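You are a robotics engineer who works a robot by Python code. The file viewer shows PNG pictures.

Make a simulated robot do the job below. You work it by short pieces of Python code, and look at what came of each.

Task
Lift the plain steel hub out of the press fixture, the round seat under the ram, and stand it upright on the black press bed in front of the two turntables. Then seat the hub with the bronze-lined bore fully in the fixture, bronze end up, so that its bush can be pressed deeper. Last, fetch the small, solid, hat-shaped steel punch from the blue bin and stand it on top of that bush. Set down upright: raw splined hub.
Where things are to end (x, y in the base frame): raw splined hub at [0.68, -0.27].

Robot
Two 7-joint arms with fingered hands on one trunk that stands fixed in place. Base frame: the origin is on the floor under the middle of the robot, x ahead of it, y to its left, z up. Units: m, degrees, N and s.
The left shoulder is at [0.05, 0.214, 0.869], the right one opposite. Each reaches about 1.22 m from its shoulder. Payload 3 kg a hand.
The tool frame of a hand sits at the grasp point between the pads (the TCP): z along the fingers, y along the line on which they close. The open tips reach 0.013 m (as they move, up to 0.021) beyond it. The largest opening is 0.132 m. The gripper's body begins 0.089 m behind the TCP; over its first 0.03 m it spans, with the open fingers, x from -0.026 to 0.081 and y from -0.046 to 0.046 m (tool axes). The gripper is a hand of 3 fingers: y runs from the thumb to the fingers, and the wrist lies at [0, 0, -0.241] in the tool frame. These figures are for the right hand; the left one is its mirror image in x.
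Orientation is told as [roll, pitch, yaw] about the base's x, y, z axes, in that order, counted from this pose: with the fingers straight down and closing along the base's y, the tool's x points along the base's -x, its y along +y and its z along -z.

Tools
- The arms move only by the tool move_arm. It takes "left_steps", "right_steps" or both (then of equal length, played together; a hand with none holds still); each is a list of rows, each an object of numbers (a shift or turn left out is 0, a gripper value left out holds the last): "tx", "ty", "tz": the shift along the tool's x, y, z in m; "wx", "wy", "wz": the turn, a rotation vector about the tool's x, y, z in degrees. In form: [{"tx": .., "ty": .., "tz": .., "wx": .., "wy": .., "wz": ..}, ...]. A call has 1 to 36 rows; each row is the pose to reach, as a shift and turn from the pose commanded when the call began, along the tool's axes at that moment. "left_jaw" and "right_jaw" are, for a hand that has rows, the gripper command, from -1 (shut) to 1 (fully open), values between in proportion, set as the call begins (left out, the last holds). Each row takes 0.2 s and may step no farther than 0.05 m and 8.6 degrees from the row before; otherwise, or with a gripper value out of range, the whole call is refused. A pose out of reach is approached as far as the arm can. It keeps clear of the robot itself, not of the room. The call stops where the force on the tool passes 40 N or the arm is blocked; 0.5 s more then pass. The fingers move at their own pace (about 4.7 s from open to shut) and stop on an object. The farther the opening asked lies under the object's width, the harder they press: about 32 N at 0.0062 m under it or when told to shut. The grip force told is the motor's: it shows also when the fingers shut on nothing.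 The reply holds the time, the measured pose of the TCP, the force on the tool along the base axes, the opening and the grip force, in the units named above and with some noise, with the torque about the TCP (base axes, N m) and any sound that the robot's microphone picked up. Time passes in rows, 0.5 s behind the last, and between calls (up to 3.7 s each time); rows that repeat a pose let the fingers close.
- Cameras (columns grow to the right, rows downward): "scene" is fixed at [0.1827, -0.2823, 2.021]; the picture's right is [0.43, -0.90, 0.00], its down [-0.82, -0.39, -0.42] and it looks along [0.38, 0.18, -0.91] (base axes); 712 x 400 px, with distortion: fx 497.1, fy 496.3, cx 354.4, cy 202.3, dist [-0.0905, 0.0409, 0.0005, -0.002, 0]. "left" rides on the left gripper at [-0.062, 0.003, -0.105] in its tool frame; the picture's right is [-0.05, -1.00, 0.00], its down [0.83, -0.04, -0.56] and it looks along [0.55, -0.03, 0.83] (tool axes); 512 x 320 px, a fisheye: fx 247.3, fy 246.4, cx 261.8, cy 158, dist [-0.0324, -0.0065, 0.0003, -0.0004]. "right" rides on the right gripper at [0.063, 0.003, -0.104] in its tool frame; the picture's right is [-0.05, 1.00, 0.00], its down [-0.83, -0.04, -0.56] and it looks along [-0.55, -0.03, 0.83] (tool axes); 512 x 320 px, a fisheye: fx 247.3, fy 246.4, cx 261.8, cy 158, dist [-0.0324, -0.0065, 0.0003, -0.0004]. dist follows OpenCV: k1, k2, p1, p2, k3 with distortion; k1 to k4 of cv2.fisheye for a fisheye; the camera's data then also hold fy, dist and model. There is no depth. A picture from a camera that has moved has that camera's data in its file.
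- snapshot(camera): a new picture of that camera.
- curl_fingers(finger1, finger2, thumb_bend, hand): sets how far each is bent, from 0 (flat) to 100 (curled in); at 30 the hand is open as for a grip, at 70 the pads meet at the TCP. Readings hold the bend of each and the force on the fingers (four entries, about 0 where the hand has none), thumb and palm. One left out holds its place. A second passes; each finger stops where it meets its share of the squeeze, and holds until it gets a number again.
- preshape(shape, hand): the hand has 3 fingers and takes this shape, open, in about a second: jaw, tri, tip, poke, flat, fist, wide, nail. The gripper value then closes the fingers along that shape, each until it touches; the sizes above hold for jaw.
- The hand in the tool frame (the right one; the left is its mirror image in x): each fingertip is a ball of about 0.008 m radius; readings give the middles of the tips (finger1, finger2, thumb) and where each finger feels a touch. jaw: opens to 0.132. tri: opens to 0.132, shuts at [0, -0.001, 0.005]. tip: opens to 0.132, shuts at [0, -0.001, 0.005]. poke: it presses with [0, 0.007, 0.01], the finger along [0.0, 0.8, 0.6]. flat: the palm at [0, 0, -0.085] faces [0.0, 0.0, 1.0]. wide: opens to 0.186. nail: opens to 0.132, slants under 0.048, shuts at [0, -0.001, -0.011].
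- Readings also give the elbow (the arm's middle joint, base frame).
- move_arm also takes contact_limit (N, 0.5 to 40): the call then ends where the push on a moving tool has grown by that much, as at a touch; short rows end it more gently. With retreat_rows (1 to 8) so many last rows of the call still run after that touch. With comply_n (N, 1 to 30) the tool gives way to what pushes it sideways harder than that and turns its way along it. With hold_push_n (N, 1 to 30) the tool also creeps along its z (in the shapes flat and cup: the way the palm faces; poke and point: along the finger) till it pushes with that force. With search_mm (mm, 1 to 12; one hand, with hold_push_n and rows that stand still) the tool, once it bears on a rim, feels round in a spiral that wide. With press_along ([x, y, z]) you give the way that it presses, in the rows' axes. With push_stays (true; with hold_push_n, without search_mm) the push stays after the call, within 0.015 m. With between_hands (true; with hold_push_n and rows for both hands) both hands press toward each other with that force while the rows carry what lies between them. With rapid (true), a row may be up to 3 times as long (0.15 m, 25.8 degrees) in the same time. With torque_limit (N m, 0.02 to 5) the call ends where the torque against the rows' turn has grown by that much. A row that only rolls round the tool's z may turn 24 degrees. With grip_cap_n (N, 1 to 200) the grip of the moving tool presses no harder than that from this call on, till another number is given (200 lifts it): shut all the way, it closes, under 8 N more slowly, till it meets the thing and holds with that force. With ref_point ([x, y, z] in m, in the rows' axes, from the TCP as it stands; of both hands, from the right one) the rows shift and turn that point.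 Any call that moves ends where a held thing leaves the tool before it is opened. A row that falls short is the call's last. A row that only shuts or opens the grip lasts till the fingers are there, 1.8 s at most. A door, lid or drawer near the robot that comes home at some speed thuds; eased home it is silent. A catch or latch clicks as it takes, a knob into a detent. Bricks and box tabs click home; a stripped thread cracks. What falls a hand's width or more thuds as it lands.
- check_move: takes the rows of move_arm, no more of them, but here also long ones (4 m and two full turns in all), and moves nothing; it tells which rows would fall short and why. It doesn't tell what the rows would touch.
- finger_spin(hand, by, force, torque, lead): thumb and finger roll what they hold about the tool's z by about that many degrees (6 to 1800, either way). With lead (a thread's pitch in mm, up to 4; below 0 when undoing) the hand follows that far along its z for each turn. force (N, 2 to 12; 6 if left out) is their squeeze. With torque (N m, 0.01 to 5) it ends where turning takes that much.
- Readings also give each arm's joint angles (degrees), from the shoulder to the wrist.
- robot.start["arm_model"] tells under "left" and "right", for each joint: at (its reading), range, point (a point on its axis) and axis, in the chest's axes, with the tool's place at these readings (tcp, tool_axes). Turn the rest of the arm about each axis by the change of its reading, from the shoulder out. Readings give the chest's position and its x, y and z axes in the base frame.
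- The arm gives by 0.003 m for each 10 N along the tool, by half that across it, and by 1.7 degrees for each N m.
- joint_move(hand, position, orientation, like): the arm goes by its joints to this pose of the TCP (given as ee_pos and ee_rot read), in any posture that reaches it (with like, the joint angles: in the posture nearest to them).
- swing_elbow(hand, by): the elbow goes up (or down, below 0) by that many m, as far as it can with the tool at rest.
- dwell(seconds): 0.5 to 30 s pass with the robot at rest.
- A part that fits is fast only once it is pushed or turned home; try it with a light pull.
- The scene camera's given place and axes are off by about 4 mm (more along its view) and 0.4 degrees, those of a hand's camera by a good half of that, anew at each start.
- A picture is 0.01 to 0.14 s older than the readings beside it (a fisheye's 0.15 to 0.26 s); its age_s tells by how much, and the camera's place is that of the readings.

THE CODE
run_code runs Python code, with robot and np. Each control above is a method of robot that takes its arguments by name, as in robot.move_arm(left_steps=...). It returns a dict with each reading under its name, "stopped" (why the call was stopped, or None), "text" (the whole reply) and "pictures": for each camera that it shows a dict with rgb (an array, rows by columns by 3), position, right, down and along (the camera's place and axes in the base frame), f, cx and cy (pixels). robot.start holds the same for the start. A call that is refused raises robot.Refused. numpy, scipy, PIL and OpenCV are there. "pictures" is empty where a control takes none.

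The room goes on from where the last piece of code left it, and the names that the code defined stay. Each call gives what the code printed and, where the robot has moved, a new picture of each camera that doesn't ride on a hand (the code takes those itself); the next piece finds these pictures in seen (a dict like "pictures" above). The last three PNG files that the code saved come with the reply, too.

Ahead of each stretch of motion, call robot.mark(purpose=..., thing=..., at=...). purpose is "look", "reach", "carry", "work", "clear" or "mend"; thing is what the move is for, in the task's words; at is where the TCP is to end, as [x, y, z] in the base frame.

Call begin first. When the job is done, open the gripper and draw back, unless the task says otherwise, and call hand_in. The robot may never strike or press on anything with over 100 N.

Request:
begin()

```text
The code runs in /workdir/runs/start0.
t: 0.0
left_ee_pos: [0.5325, -0.0097, 1.1438]
left_ee_rot: [0.0, 0.0, -22.8]
left_force: [-0.4, -0.2, 0.0]
left_wrist_torque: [0.0, 0.0, -0.01]
left_opening: 0.1319
left_grasp_force: 0.1
left_shape: jaw
left_bend: [30.0, 30.0, 30.0]
left_finger forces: [0.0, 0.1, 0.0, 0.0, 0.0, 0.1]
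left_fingertips: [[-0.0114, 0.0747, 0.0051], [0.0124, 0.0747, 0.0052], [-0.0002, -0.0744, 0.004]]
left_joint angles: [-27.2, 7.1, 1.4, 14.7, -2.7, 33.3, 92.7]
left_elbow: [0.3072, 0.0976, 1.457]
right_ee_pos: [0.3527, -0.4003, 1.2024]
right_ee_rot: [0.0, 0.1, -23.0]
right_force: [0.4, -0.4, 0.0]
right_wrist_torque: [0.0, 0.0, 0.02]
right_opening: 0.1317
right_grasp_force: 0.0
right_shape: jaw
right_bend: [30.0, 30.0, 30.0]
right_finger forces: [0.1, 0.0, 0.1, 0.0, 0.0, 0.1]
right_fingertips: [[0.0128, 0.0742, 0.005], [-0.0121, 0.0741, 0.0046], [-0.0001, -0.0748, 0.0043]]
right_joint angles: [28.2, -1.6, 2.1, 20.7, -4.2, 34.0, -95.8]
right_elbow: [0.1311, -0.2776, 1.5055]
chest position: [-0.001, 0.0003, 0.9541]
chest axes: [[1.0, 0.0, 0.0], [0.0, 1.0, 0.0], [0.0, 0.0, 1.0]]
at 0 s; pictures: scene
```

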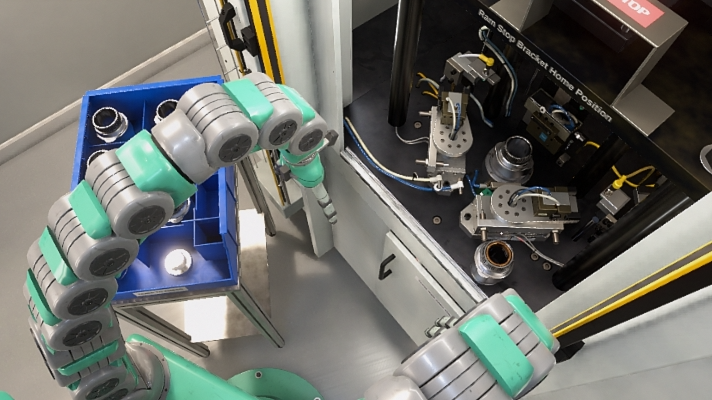

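```python
from PIL import Image
import cv2, json
print(robot.start.keys())
print(robot.start['arm_model'])
P={}
for c in ['scene','left','right']:
    r=robot.snapshot(camera=c)
    p=r['pictures'][c]; P[c]=p
    print(c,{k:v for k,v in p.items() if k!='rgb'})
def save(p,name,s=2,box=None):
    im=Image.fromarray(np.asarray(p['rgb']).astype(np.uint8))
    if box: im=im.crop(box)
    im=im.resize((int(im.width*s),int(im.height*s)),Image.BICUBIC); im.save(name)
save(P['scene'],'s.png',2.5);save(P['left'],'l.png',2.5);save(P['right'],'r.png',2.5)
```

```text
dict_keys(['stopped', 'text', 't', 'left_ee_pos', 'left_ee_rot', 'left_force', 'left_wrist_torque', 'left_opening', 'left_grasp_force', 'left_shape', 'left_bend', 'left_finger forces', 'left_fingertips', 'left_joint angles', 'left_elbow', 'right_ee_pos', 'right_ee_rot', 'right_force', 'right_wrist_torque', 'right_opening', 'right_grasp_force', 'right_shape', 'right_bend', 'right_finger forces', 'right_fingertips', 'right_joint angles', 'right_elbow', 'chest position', 'chest axes', 'pictures', 'arm_model'])
{'left': {'at': [-27.17, 7.08, 1.41, 14.72, -2.67, 33.29, 92.74], 'range': [[-141.0, 141.0], [-24.0, 37.0], [-36.0, 36.0], [-17.0, 37.0], [-164.0, 164.0], [-39.0, 39.0], [-172.0, 172.0]], 'point': [[0.05, 0.2137, -0.085], [0.0748, 0.201, 0.1486], [0.1244, 0.1776, 0.2899], [0.3078, 0.0985, 0.501], [0.3751, 0.0661, 0.514], [0.5333, -0.01, 0.4317], [0.5333, -0.01, 0.3717]], 'axis': [[0.0, 0.0, 1.0], [1.3699, 2.669, 0.0], [-1.6586, 0.8513, 0.7242], [1.7607, 3.5869, -0.184], [-0.8879, 0.4271, -0.1709], [1.3004, 2.7035, -0.0004], [0.0003, 0.0, 1.0]], 'slides': [False, False, False, False, False, False, False], 'tcp': [0.5332, -0.01, 0.1903], 'tool_axes': [[-0.9209, 0.3899, 0.0003], [0.3899, 0.9209, -0.0001], [-0.0003, 0.0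, -1.0]]}, 'right': {'at': [28.22, -1.63, 2.05, 20.73, -4.18, 33.99, -95.8], 'range': [[-141.0, 141.0], [-24.0, 37.0], [-36.0, 36.0], [-17.0, 37.0], [-164.0, 164.0], [-39.0, 39.0], [-172.0, 172.0]], 'point': [[0.05, -0.2138, -0.085], [0.0443, -0.2107, 0.1514], [0.0316, -0.207, 0.3023], [0.132, -0.2802, 0.5518], [0.197, -0.3159, 0.5675], [0.3518, -0.4008, 0.4898], [0.3518, -0.4008, 0.4298]], 'axis': [[0.0, 0.0, -1.0], [1.4188, 2.6433, 0.0], [1.7558, -0.9424, 0.1709], [1.8653, 3.5269, 0.2851], [0.8578, -0.4704, 0.2071], [1.4425, 2.6304, -0.0001], [-0.0001, 0.0, -1.0]], 'slides': [False, False, False, False, False, False, False], 'tcp': [0.3518, -0.4008, 0.2485], 'tool_axes': [[-0.9209, 0.3898, 0.0001], [0.3898, 0.9209, 0.0], [-0.0001, 0.0, -1.0]]}}
scene {'position': array([ 0.1827, -0.2823,  2.021 ]), 'right': array([ 0.4293, -0.9032,  0.    ]), 'down': array([-0.8181, -0.3888, -0.4237]), 'along': array([ 0.3827,  0.1819, -0.9058]), 'f': 497.1, 'cx': 354.4, 'cy': 202.3, 'fy': 496.3, 'dist': array([-0.0905,  0.0409,  0.0005, -0.002 ,  0.    ]), 'model': 'radial', 'age_s': 0.098}
left {'position': array([ 0.5908, -0.0289,  1.2498]), 'right': array([-3.404e-01, -9.403e-01, -2.000e-04]), 'down': array([-0.7814,  0.2828,  0.5563]), 'along': array([-0.523 ,  0.1896, -0.831 ]), 'f': 247.3, 'cx': 261.8, 'cy': 158.0, 'fy': 246.4, 'dist': array([-0.0324, -0.0065,  0.0003, -0.0004]), 'model': 'fisheye', 'age_s': 0.181}
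right {'position': array([ 0.2956, -0.3742,  1.3054]), 'right': array([0.4366, 0.8997, 0.0019]), 'down': array([ 0.7476, -0.3639,  0.5556]), 'along': array([ 0.5005, -0.2412, -0.8315]), 'f': 247.3, 'cx': 261.8, 'cy': 158.0, 'fy': 246.4, 'dist': array([-0.0324, -0.0065,  0.0003, -0.0004]), 'model': 'fisheye', 'age_s': 0.194}
at 0 s; pictures: s.png, l.png, r.png
```

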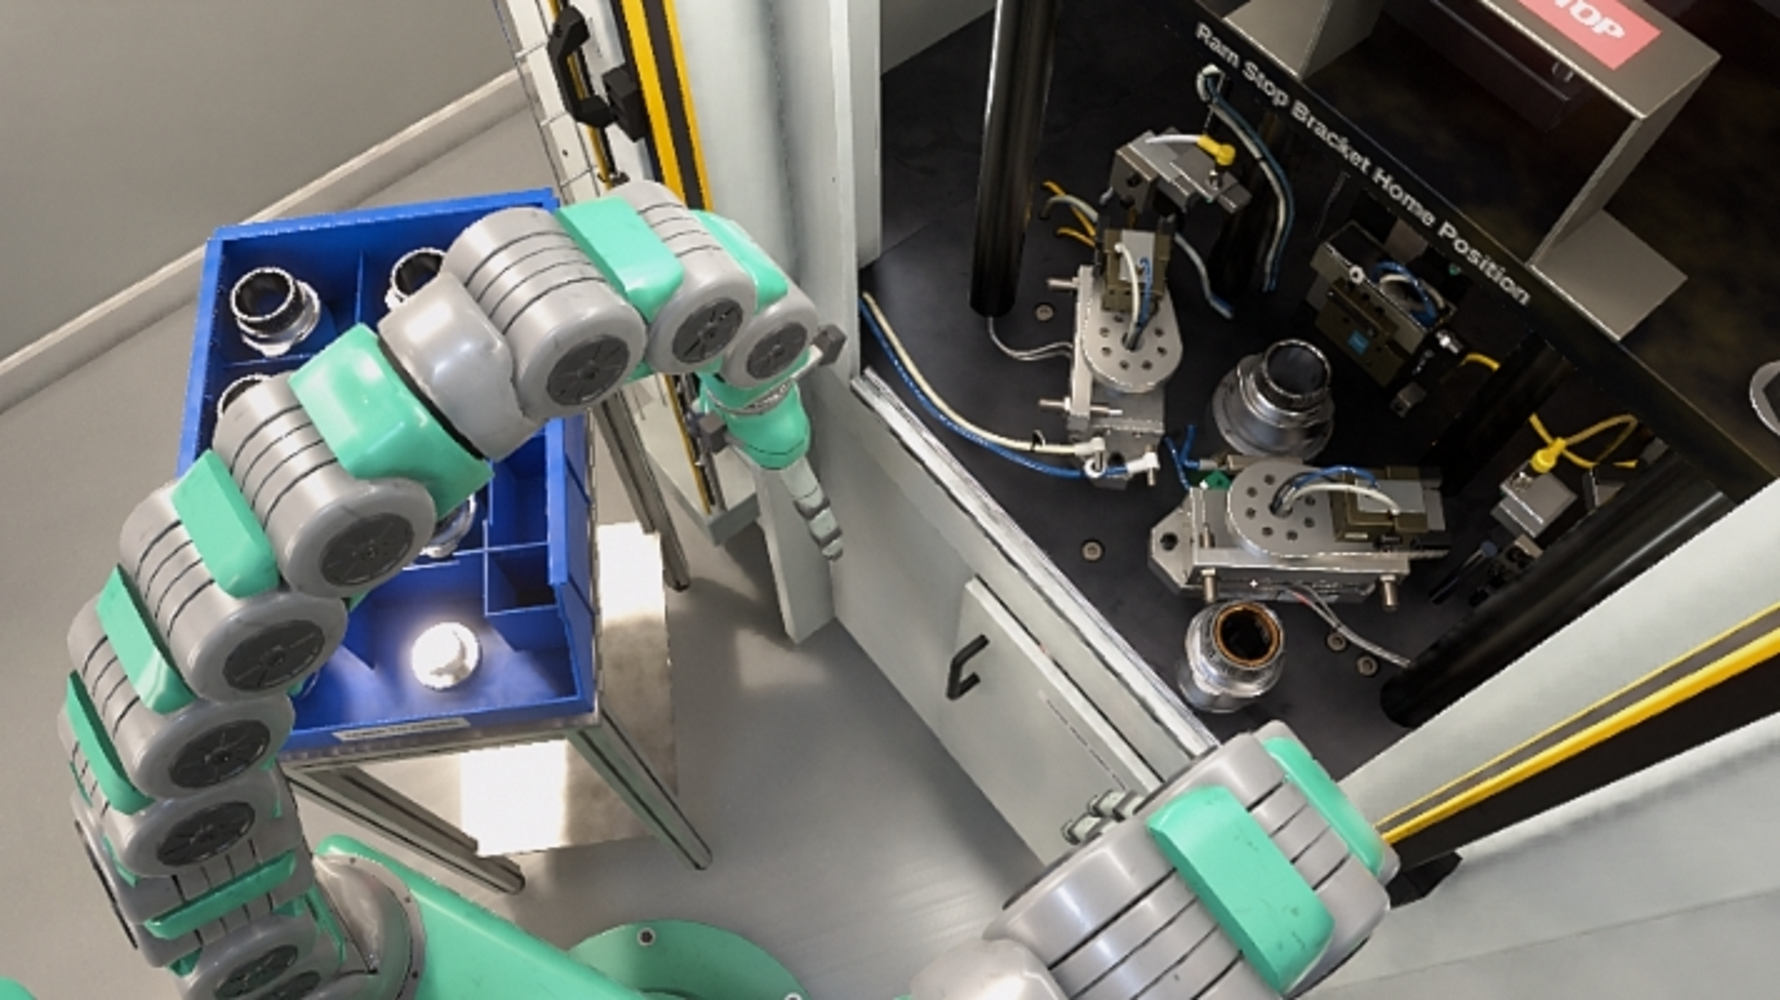

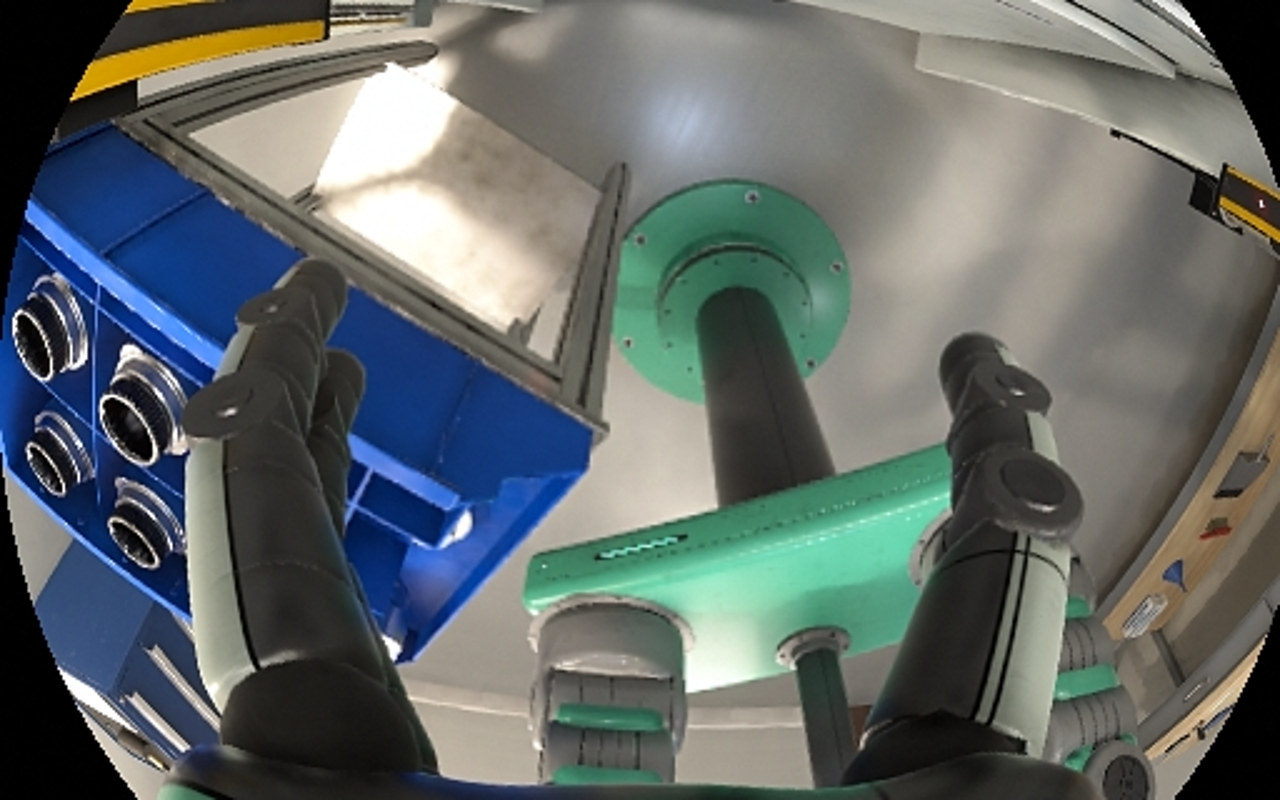

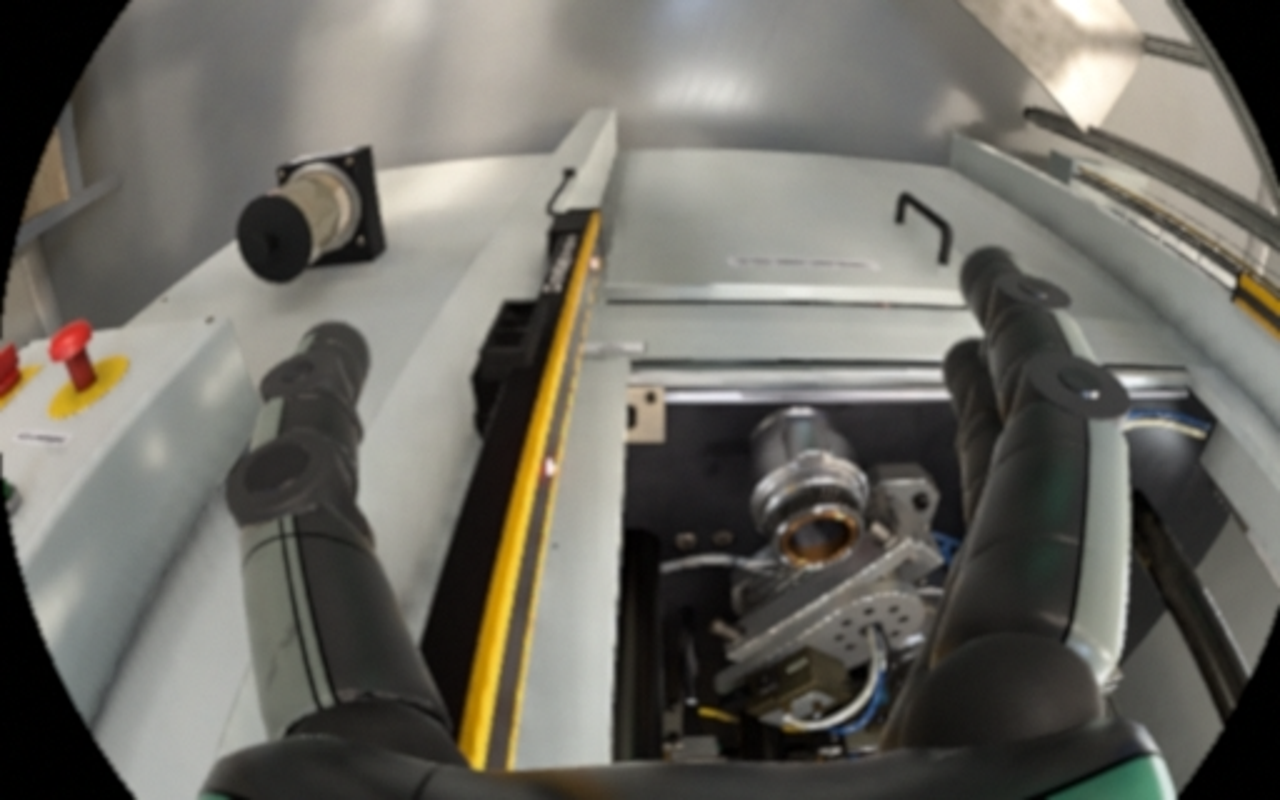

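```python
from scipy.spatial.transform import Rotation as Rot
def Kmat(p): return np.array([[p['f'],0,p['cx']],[0,p['fy'],p['cy']],[0,0,1.]])
def Rcam(p): return np.stack([p['right'],p['down'],p['along']],1)
def ray(p,u,v):
    pt=np.array([[[u,v]]],float)
    if p['model']=='fisheye': n=cv2.fisheye.undistortPoints(pt,Kmat(p),np.array(p['dist'],float))[0,0]
    else: n=cv2.undistortPointsIter(pt,Kmat(p),np.array(p['dist'],float),None,None,(3,100,1e-9))[0,0]
    d=Rcam(p)@np.array([n[0],n[1],1.]); return np.array(p['position']),d/np.linalg.norm(d)
def proj(p,X):
    X=np.atleast_2d(np.array(X,float)); c=(X-p['position'])@Rcam(p)
    if p['model']=='fisheye':
        r=np.hypot(c[:,0],c[:,1]); th=np.arctan2(r,c[:,2]); k=p['dist']
        td=th*(1+k[0]*th**2+k[1]*th**4+k[2]*th**6+k[3]*th**8)
        return np.stack([p['f']*td*c[:,0]/r+p['cx'],p['fy']*td*c[:,1]/r+p['cy']],1)
    return cv2.projectPoints(c,np.zeros(3),np.zeros(3),Kmat(p),np.array(p['dist'],float))[0][:,0]
def atz(p,u,v,z):
    o,d=ray(p,u,v); return o+d*(z-o[2])/d[2]
def tri(*obs):
    A=np.zeros((3,3));b=np.zeros(3);R=[]
    for p,u,v in obs:
        o,d=ray(p,u,v);M=np.eye(3)-np.outer(d,d);A+=M;b+=M@o;R.append((o,M))
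    X=np.linalg.solve(A,b); return X,[round(float(np.linalg.norm(M@(X-o))),4) for o,M in R]
from PIL import ImageDraw
def zoom(p,name,box,s=8,pts=None,grid=10,gam=1.0,lines=None):
    a=np.asarray(p['rgb']).astype(float); a=(255*(a/255)**gam).astype(np.uint8)
    im=Image.fromarray(a).crop(box); im=im.resize((im.width*s,im.height*s),Image.BICUBIC)
    d=ImageDraw.Draw(im)
    f=lambda u,v:((u+.5-box[0])*s,(v+.5-box[1])*s)
    if grid:
        for u in range(-(-box[0]//grid)*grid,box[2],grid):
            x=f(u,0)[0]; d.line([x,0,x,8],fill='cyan'); d.text((x+2,8),str(u),fill='cyan')
        for v in range(-(-box[1]//grid)*grid,box[3],grid):
            y=f(0,v)[1]; d.line([0,y,8,y],fill='cyan'); d.text((10,y-4),str(v),fill='cyan')
    if pts is not None:
        for u,v in pts:
            x,y=f(u,v); d.ellipse([x-1.5,y-1.5,x+1.5,y+1.5],fill='red')
    if lines is not None:
        for L in lines: d.line([f(u,v) for u,v in L],fill='lime',width=1)
    im.save(name)
# average a few frames to lower the grain
def avgsnap(c,n=5):
    ps=[robot.snapshot(camera=c)['pictures'][c] for _ in range(n)]
    q=dict(ps[-1]); q['rgb']=np.mean([np.asarray(x['rgb'],float) for x in ps],0)
    for k in ['position','right','down','along']: q[k]=np.mean([x[k] for x in ps],0)
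    return q
S0=avgsnap('scene');R0=avgsnap('right');L0=avgsnap('left')
zoom(S0,'a.png',(440,110,580,300),6,gam=.7)
zoom(R0,'b.png',(240,130,400,310),6,gam=.7)
zoom(S0,'c.png',(70,70,260,320),5,gam=.9)
```

```text
at 0 s; pictures: a.png, b.png, c.png
```

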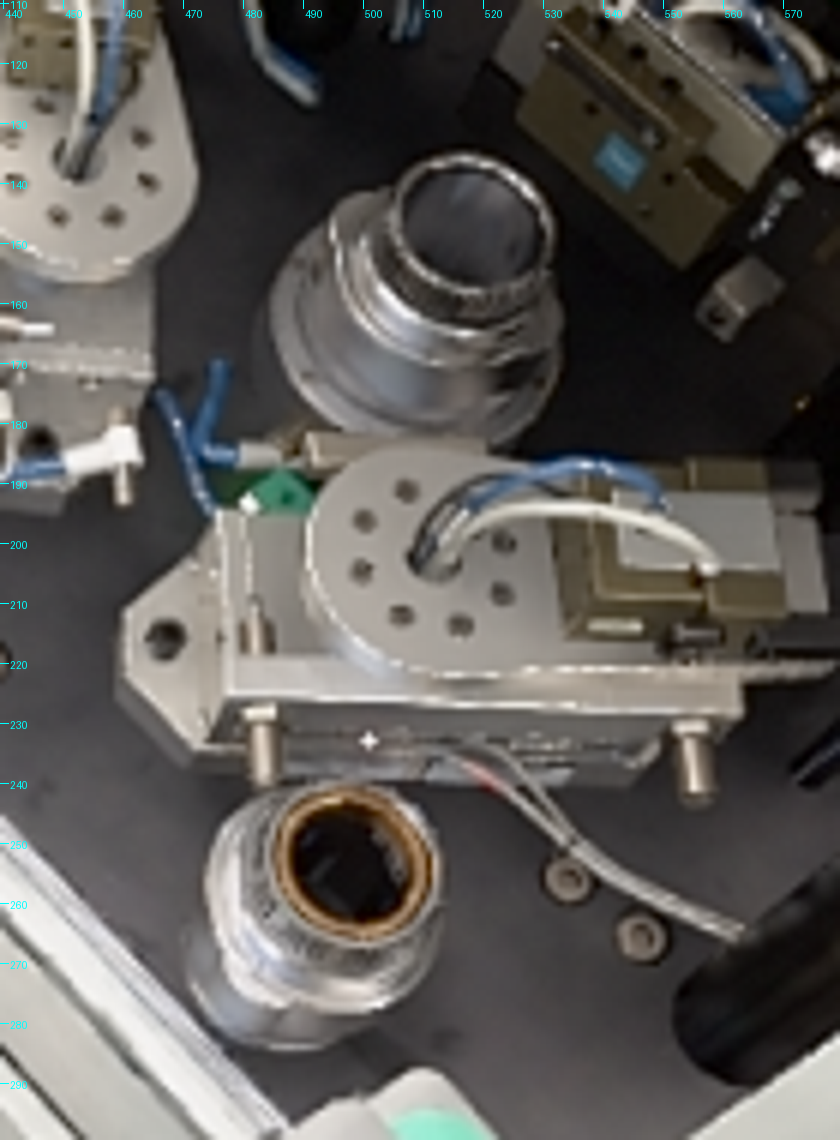

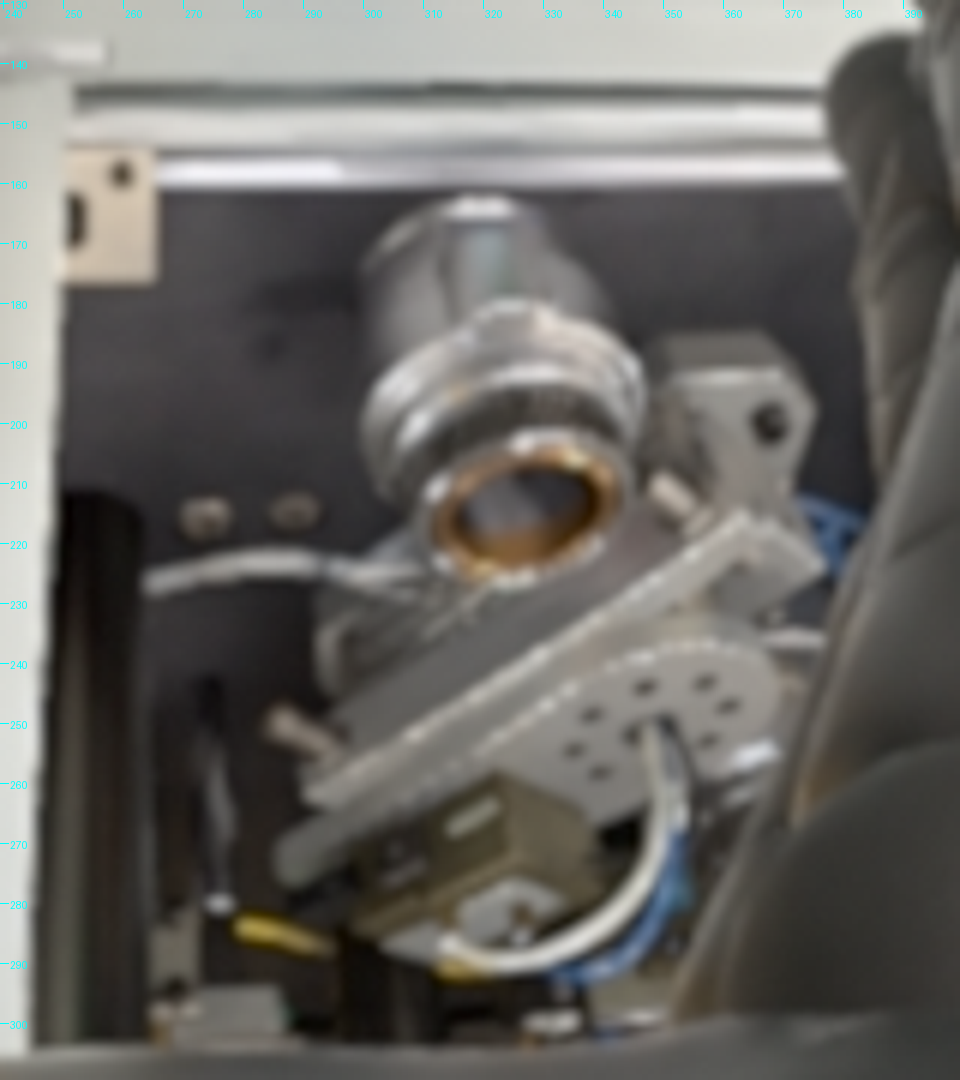

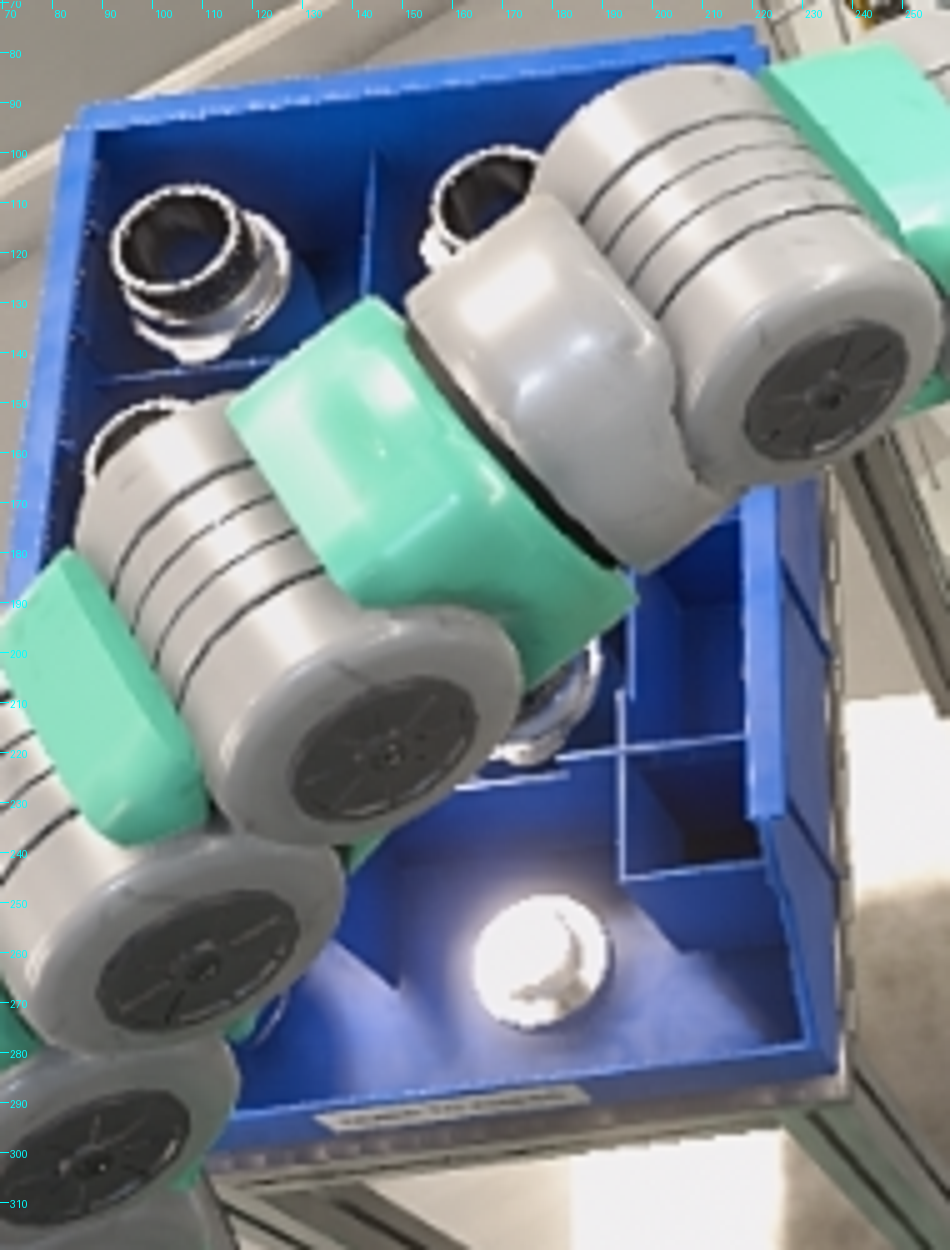

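```python
np.set_printoptions(precision=4,suppress=True)
print('bronze top',tri((S0,498.3,253.2),(R0,326.5,214.7)))
print('screw1',tri((S0,534.3,255.8),(R0,288.5,214.5)))
print('screw2',tri((S0,546.2,265.8),(R0,273.8,215.6)))
print('hole',tri((S0,467,215.7),(R0,367.8,199.5)))
print('tt centre',tri((S0,511.5,202.3),(R0,347.5,251)))
print('tt hole',tri((S0,499.8,204.3),(R0,357,243.2)))
print('tt hole',tri((S0,506.3,211.8),(R0,347,243.8)))
print('tt hole',tri((S0,516.2,213.5),(R0,338.3,248.6)))
print('stud',tri((S0,555.5,242),(R0,285,249.5)))
zoom(L0,'a.png',(0,60,250,290),5,gam=.8)
zoom(S0,'b.png',(330,0,712,330),4,gam=.5,grid=20)
```

```text
bronze top (array([ 0.6326, -0.4106,  1.0121]), [0.0017, 0.0017])
screw1 (array([ 0.7136, -0.5069,  0.9008]), [0.0016, 0.0016])
screw2 (array([ 0.7027, -0.5409,  0.899 ]), [0.0018, 0.0018])
hole (array([ 0.7244, -0.3203,  0.9347]), [0.0029, 0.0029])
tt centre (array([ 0.7531, -0.3978,  1.0269]), [0.0015, 0.0015])
tt hole (array([ 0.7369, -0.3746,  1.0267]), [0.0023, 0.0023])
tt hole (array([ 0.7261, -0.394 ,  1.0262]), [0.0019, 0.0019])
tt hole (array([ 0.7312, -0.4147,  1.0271]), [0.0025, 0.0025])
stud (array([ 0.7213, -0.5241,  0.9938]), [0.0001, 0.0001])
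at 0 s; pictures: a.png, b.png
```

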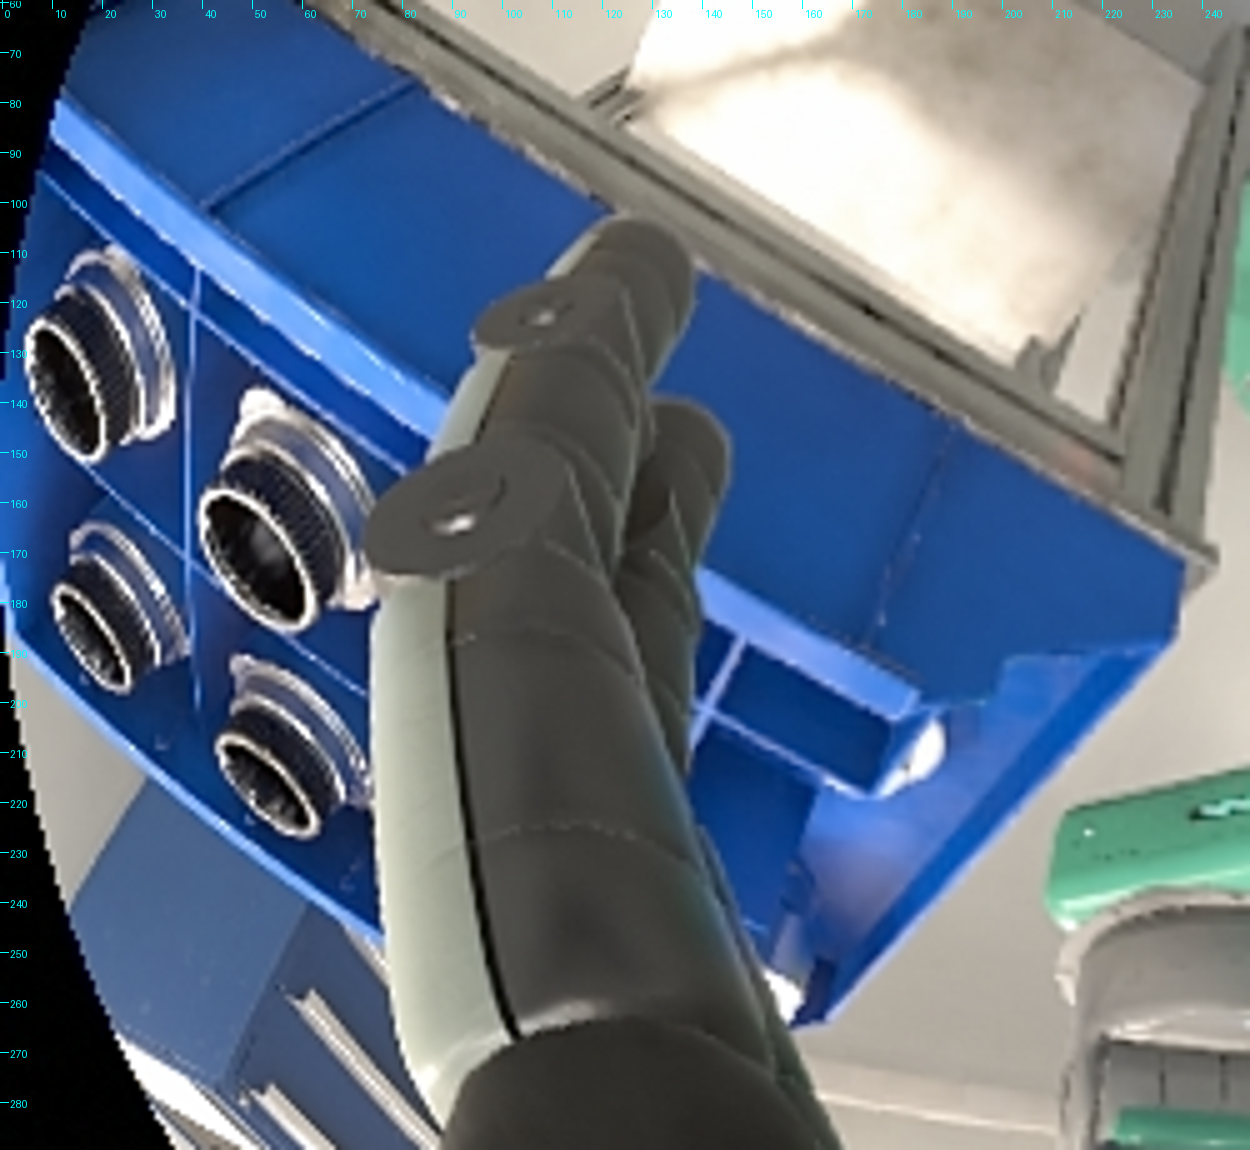

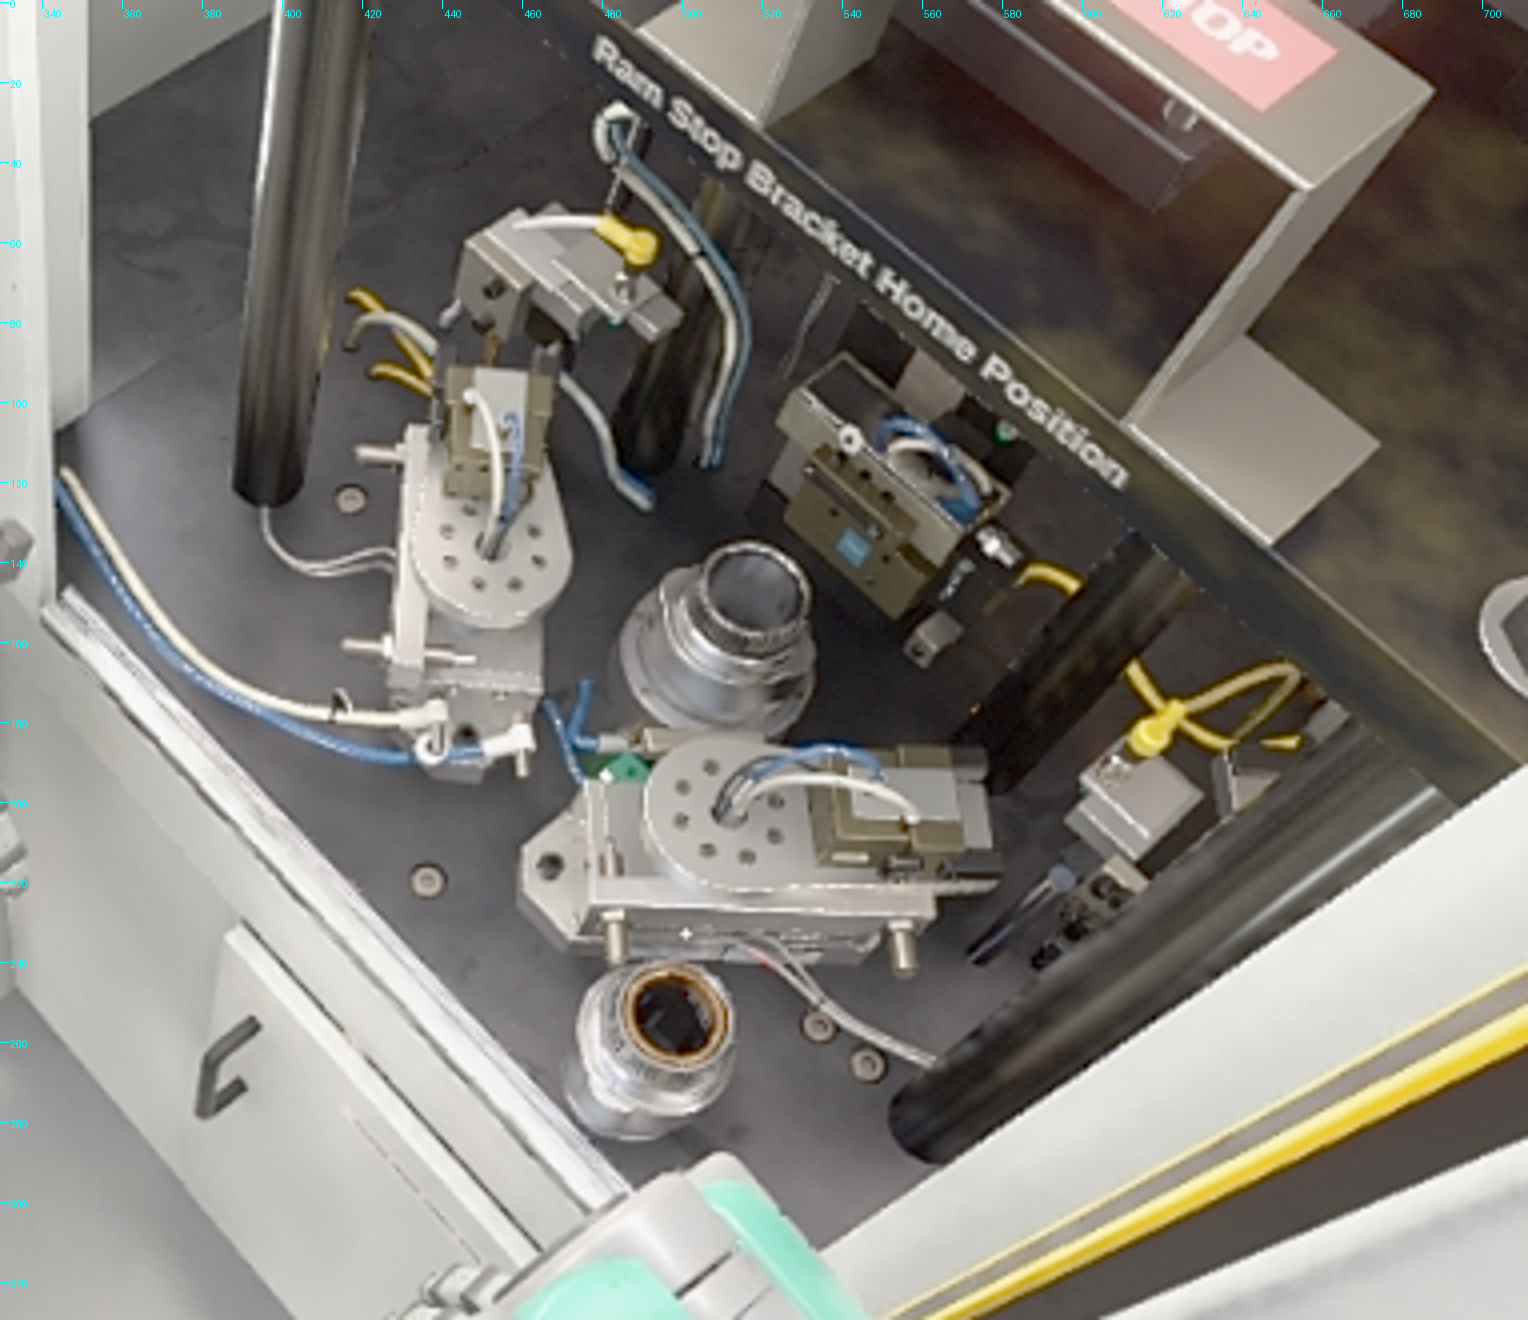

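```python
a=atz(S0,346,148,.9);b=atz(S0,487,298,.9);print(a,b,np.degrees(np.arctan2(*(a-b)[[1,0]])))
a=atz(R0,270,160,.9);b=atz(R0,378,159.5,.9);print(a,b,np.degrees(np.arctan2(*(a-b)[[1,0]])))
a=atz(S0,488,8,1.4);b=atz(S0,647,135,1.4);print(a,b,np.degrees(np.arctan2(*(a-b)[[1,0]])))
YAW=np.radians(-23); U=np.array([np.cos(YAW),np.sin(YAW),0]);V=np.array([-np.sin(YAW),np.cos(YAW),0]);Z=np.array([0,0,1.])
def pf(X): X=np.array(X);return np.array([X@U,X@V,X[2]])
def bf(u,v,z): return u*U+v*V+z*Z
for n,(u,v,z) in dict(fixbase=(509,163,.91),hubtop=(518,147,1.02),hubtop2=(518,147,1.05),colL=(396.5,119,.9),colR=(562,280,.9),colL2=(490,110,.9),colR2=(574,190,.9),frontL=(346,148,.9),frontR=(487,298,.9),ttL=(452,136,1.027),ttR=(511.5,202.3,1.027),bronze=(498.3,253.2,1.012),bronzebase=(487,268,.9),screw=(436,219.5,.9)).items():
    X=atz(S0,u,v,z);print(n,X,pf(X))
print('target',pf([.68,-.27,.9]),proj(S0,[.68,-.27,.9]))
for z in [1.25,1.3,1.35,1.4,1.45,1.5]:
    print(z,pf(atz(S0,611,106,z)),pf(atz(S0,612,131,z)),pf(atz(S0,680,190,z)))
for h in ['left','right']: print(h,pf(robot.start[h+'_ee_pos']))
print(pf([.05,.214,.869]),pf([.05,-.214,.869]))
print('bin hub',tri((S0,105,117),(L0,18,187)))
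print('bin corner',tri((S0,194,245),(L0,174,218)),tri((S0,193.5,219),(L0,141,201.5)),tri((S0,237,284),(L0,236,173)),tri((S0,237,278),(L0,235,187)))
```

```text
[0.7893 0.0304 0.9   ] [ 0.5674 -0.4383  0.9   ] 64.65837814426206
[ 0.551  -0.4793  0.9   ] [ 0.6531 -0.2676  0.9   ] -115.74571715402814
[ 0.8808 -0.2072  1.4   ] [ 0.7394 -0.5122  1.4   ] 65.12859270030732
fixbase [ 0.9259 -0.3728  0.91  ] [0.9979 0.0186 0.91  ]
hubtop [ 0.9039 -0.3702  1.02  ] [0.9767 0.0124 1.02  ]
hubtop2 [ 0.8823 -0.3675  1.05  ] [0.9557 0.0064 1.05  ]
colL [ 0.9311 -0.0532  0.9   ] [0.8778 0.3149 0.9   ]
colR [ 0.6838 -0.5872  0.9   ] [ 0.8589 -0.2734  0.9   ]
colL2 [ 1.0716 -0.2745  0.9   ] [1.0937 0.166  0.9   ]
colR2 [ 0.9302 -0.5518  0.9   ] [ 1.0719 -0.1444  0.9   ]
frontL [0.7893 0.0304 0.9   ] [0.7147 0.3364 0.9   ]
frontR [ 0.5674 -0.4383  0.9   ] [ 0.6935 -0.1817  0.9   ]
ttL [ 0.859  -0.2171  1.027 ] [0.8755 0.1358 1.027 ]
ttR [ 0.7532 -0.3993  1.027 ] [ 0.8494 -0.0733  1.027 ]
bronze [ 0.6327 -0.4124  1.012 ] [ 0.7436 -0.1324  1.012 ]
bronzebase [ 0.6359 -0.4142  0.9   ] [ 0.7472 -0.1328  0.9   ]
screw [ 0.7002 -0.2584  0.9   ] [0.7456 0.0357 0.9   ]
target [0.7314 0.0172 0.9   ] [[437.3732 228.2456]]
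1.25 [ 1.0283 -0.0949  1.25  ] [ 0.9812 -0.1304  1.25  ] [ 0.9728 -0.2893  1.25  ]
1.3 [ 0.9797 -0.101   1.3   ] [ 0.9356 -0.1342  1.3   ] [ 0.9277 -0.2827  1.3   ]
1.35 [ 0.9311 -0.1071  1.35  ] [ 0.89  -0.138  1.35 ] [ 0.8827 -0.2762  1.35  ]
1.4 [ 0.8824 -0.1131  1.4   ] [ 0.8444 -0.1417  1.4   ] [ 0.8377 -0.2697  1.4   ]
1.45 [ 0.8338 -0.1192  1.45  ] [ 0.7989 -0.1455  1.45  ] [ 0.7927 -0.2631  1.45  ]
1.5 [ 0.7852 -0.1253  1.5   ] [ 0.7533 -0.1493  1.5   ] [ 0.7476 -0.2566  1.5   ]
left [0.494  0.1991 1.1438]
right [ 0.4811 -0.2307  1.2024]
[-0.0376  0.2165  0.869 ] [ 0.1296 -0.1775  0.869 ]
bin hub (array([0.5553, 0.5849, 1.0086]), [0.0009, 0.0009])
bin corner (array([0.3703, 0.1992, 0.9969]), [0.0013, 0.0013]) (array([0.4213, 0.2316, 1.001 ]), [0.0004, 0.0004]) (array([0.3511, 0.105 , 0.892 ]), [0.0031, 0.0031]) (array([0.3565, 0.0982, 0.9389]), [0.005, 0.005])
at 0 s; pictures: none, as the robot has not moved
```

```python
YAW=np.radians(-25.2); U=np.array([np.cos(YAW),np.sin(YAW),0]);V=np.array([-np.sin(YAW),np.cos(YAW),0])
def circ(c,r,z=None,n=60):
    t=np.linspace(0,2*np.pi,n); zz=c[2] if z is None else z
    return np.stack([c[0]+r*np.cos(t),c[1]+r*np.sin(t),np.full(n,zz)],1)
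prof=[(0.030,0),(0.030,-.025),(0.040,-.035),(0.036,-.112)]
c=atz(R0,326.5,214.7,1.012)
zoom(R0,'a.png',(285,150,365,240),10,gam=.7,lines=[proj(R0,circ(c,r,c[2]+dz)) for r,dz in prof])
c=atz(S0,498.3,253.2,1.012);c2=atz(S0,518.3,147.5,1.02)
zoom(S0,'b.png',(455,125,545,295),7,gam=.7,lines=[proj(S0,circ(c,r,c[2]+dz)) for r,dz in prof]+[proj(S0,circ(c2,r,c2[2]+dz)) for r,dz in prof])
cs=[atz(L0,51.5,171,1.0086),atz(L0,53,216,1.0086),atz(L0,18,187,1.0086)]
zoom(L0,'c.png',(0,120,90,235),10,gam=.7,lines=[proj(L0,circ(c,r,c[2]+dz)) for r,dz in prof[:3] for c in cs])
for n,(u,v,z) in dict(fixbase=(509,163,.91),hubtop=(518,147,1.02),colL=(396.5,119,.9),colR=(562,280,.9),colL2=(490,110,.9),colR2=(574,190,.9),frontL=(346,148,.9),frontR=(487,298,.9),ttL=(452,136,1.027),ttR=(511.5,202.3,1.027),bronze=(498.3,253.2,1.012),screw=(436,219.5,.9)).items():
    X=atz(S0,u,v,z);print(n,X,pf(X))
print(pf([.68,-.27,.9]))
```

```text
fixbase [ 0.9259 -0.3728  0.91  ] [0.9965 0.0569 0.91  ]
hubtop [ 0.9039 -0.3702  1.02  ] [0.9755 0.0499 1.02  ]
colL [ 0.9311 -0.0532  0.9   ] [0.8651 0.3483 0.9   ]
colR [ 0.6838 -0.5872  0.9   ] [ 0.8688 -0.2402  0.9   ]
colL2 [ 1.0716 -0.2745  0.9   ] [1.0865 0.2079 0.9   ]
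colR2 [ 0.9302 -0.5518  0.9   ] [ 1.0766 -0.1032  0.9   ]
frontL [0.7893 0.0304 0.9   ] [0.7013 0.3636 0.9   ]
frontR [ 0.5674 -0.4383  0.9   ] [ 0.7   -0.155  0.9  ]
ttL [ 0.859  -0.2171  1.027 ] [0.8697 0.1693 1.027 ]
ttR [ 0.7532 -0.3993  1.027 ] [ 0.8516 -0.0406  1.027 ]
bronze [ 0.6327 -0.4124  1.012 ] [ 0.7481 -0.1037  1.012 ]
screw [ 0.7002 -0.2584  0.9   ] [0.7436 0.0643 0.9   ]
[0.7302 0.0452 0.9   ]
at 0 s; pictures: a.png, b.png, c.png
```

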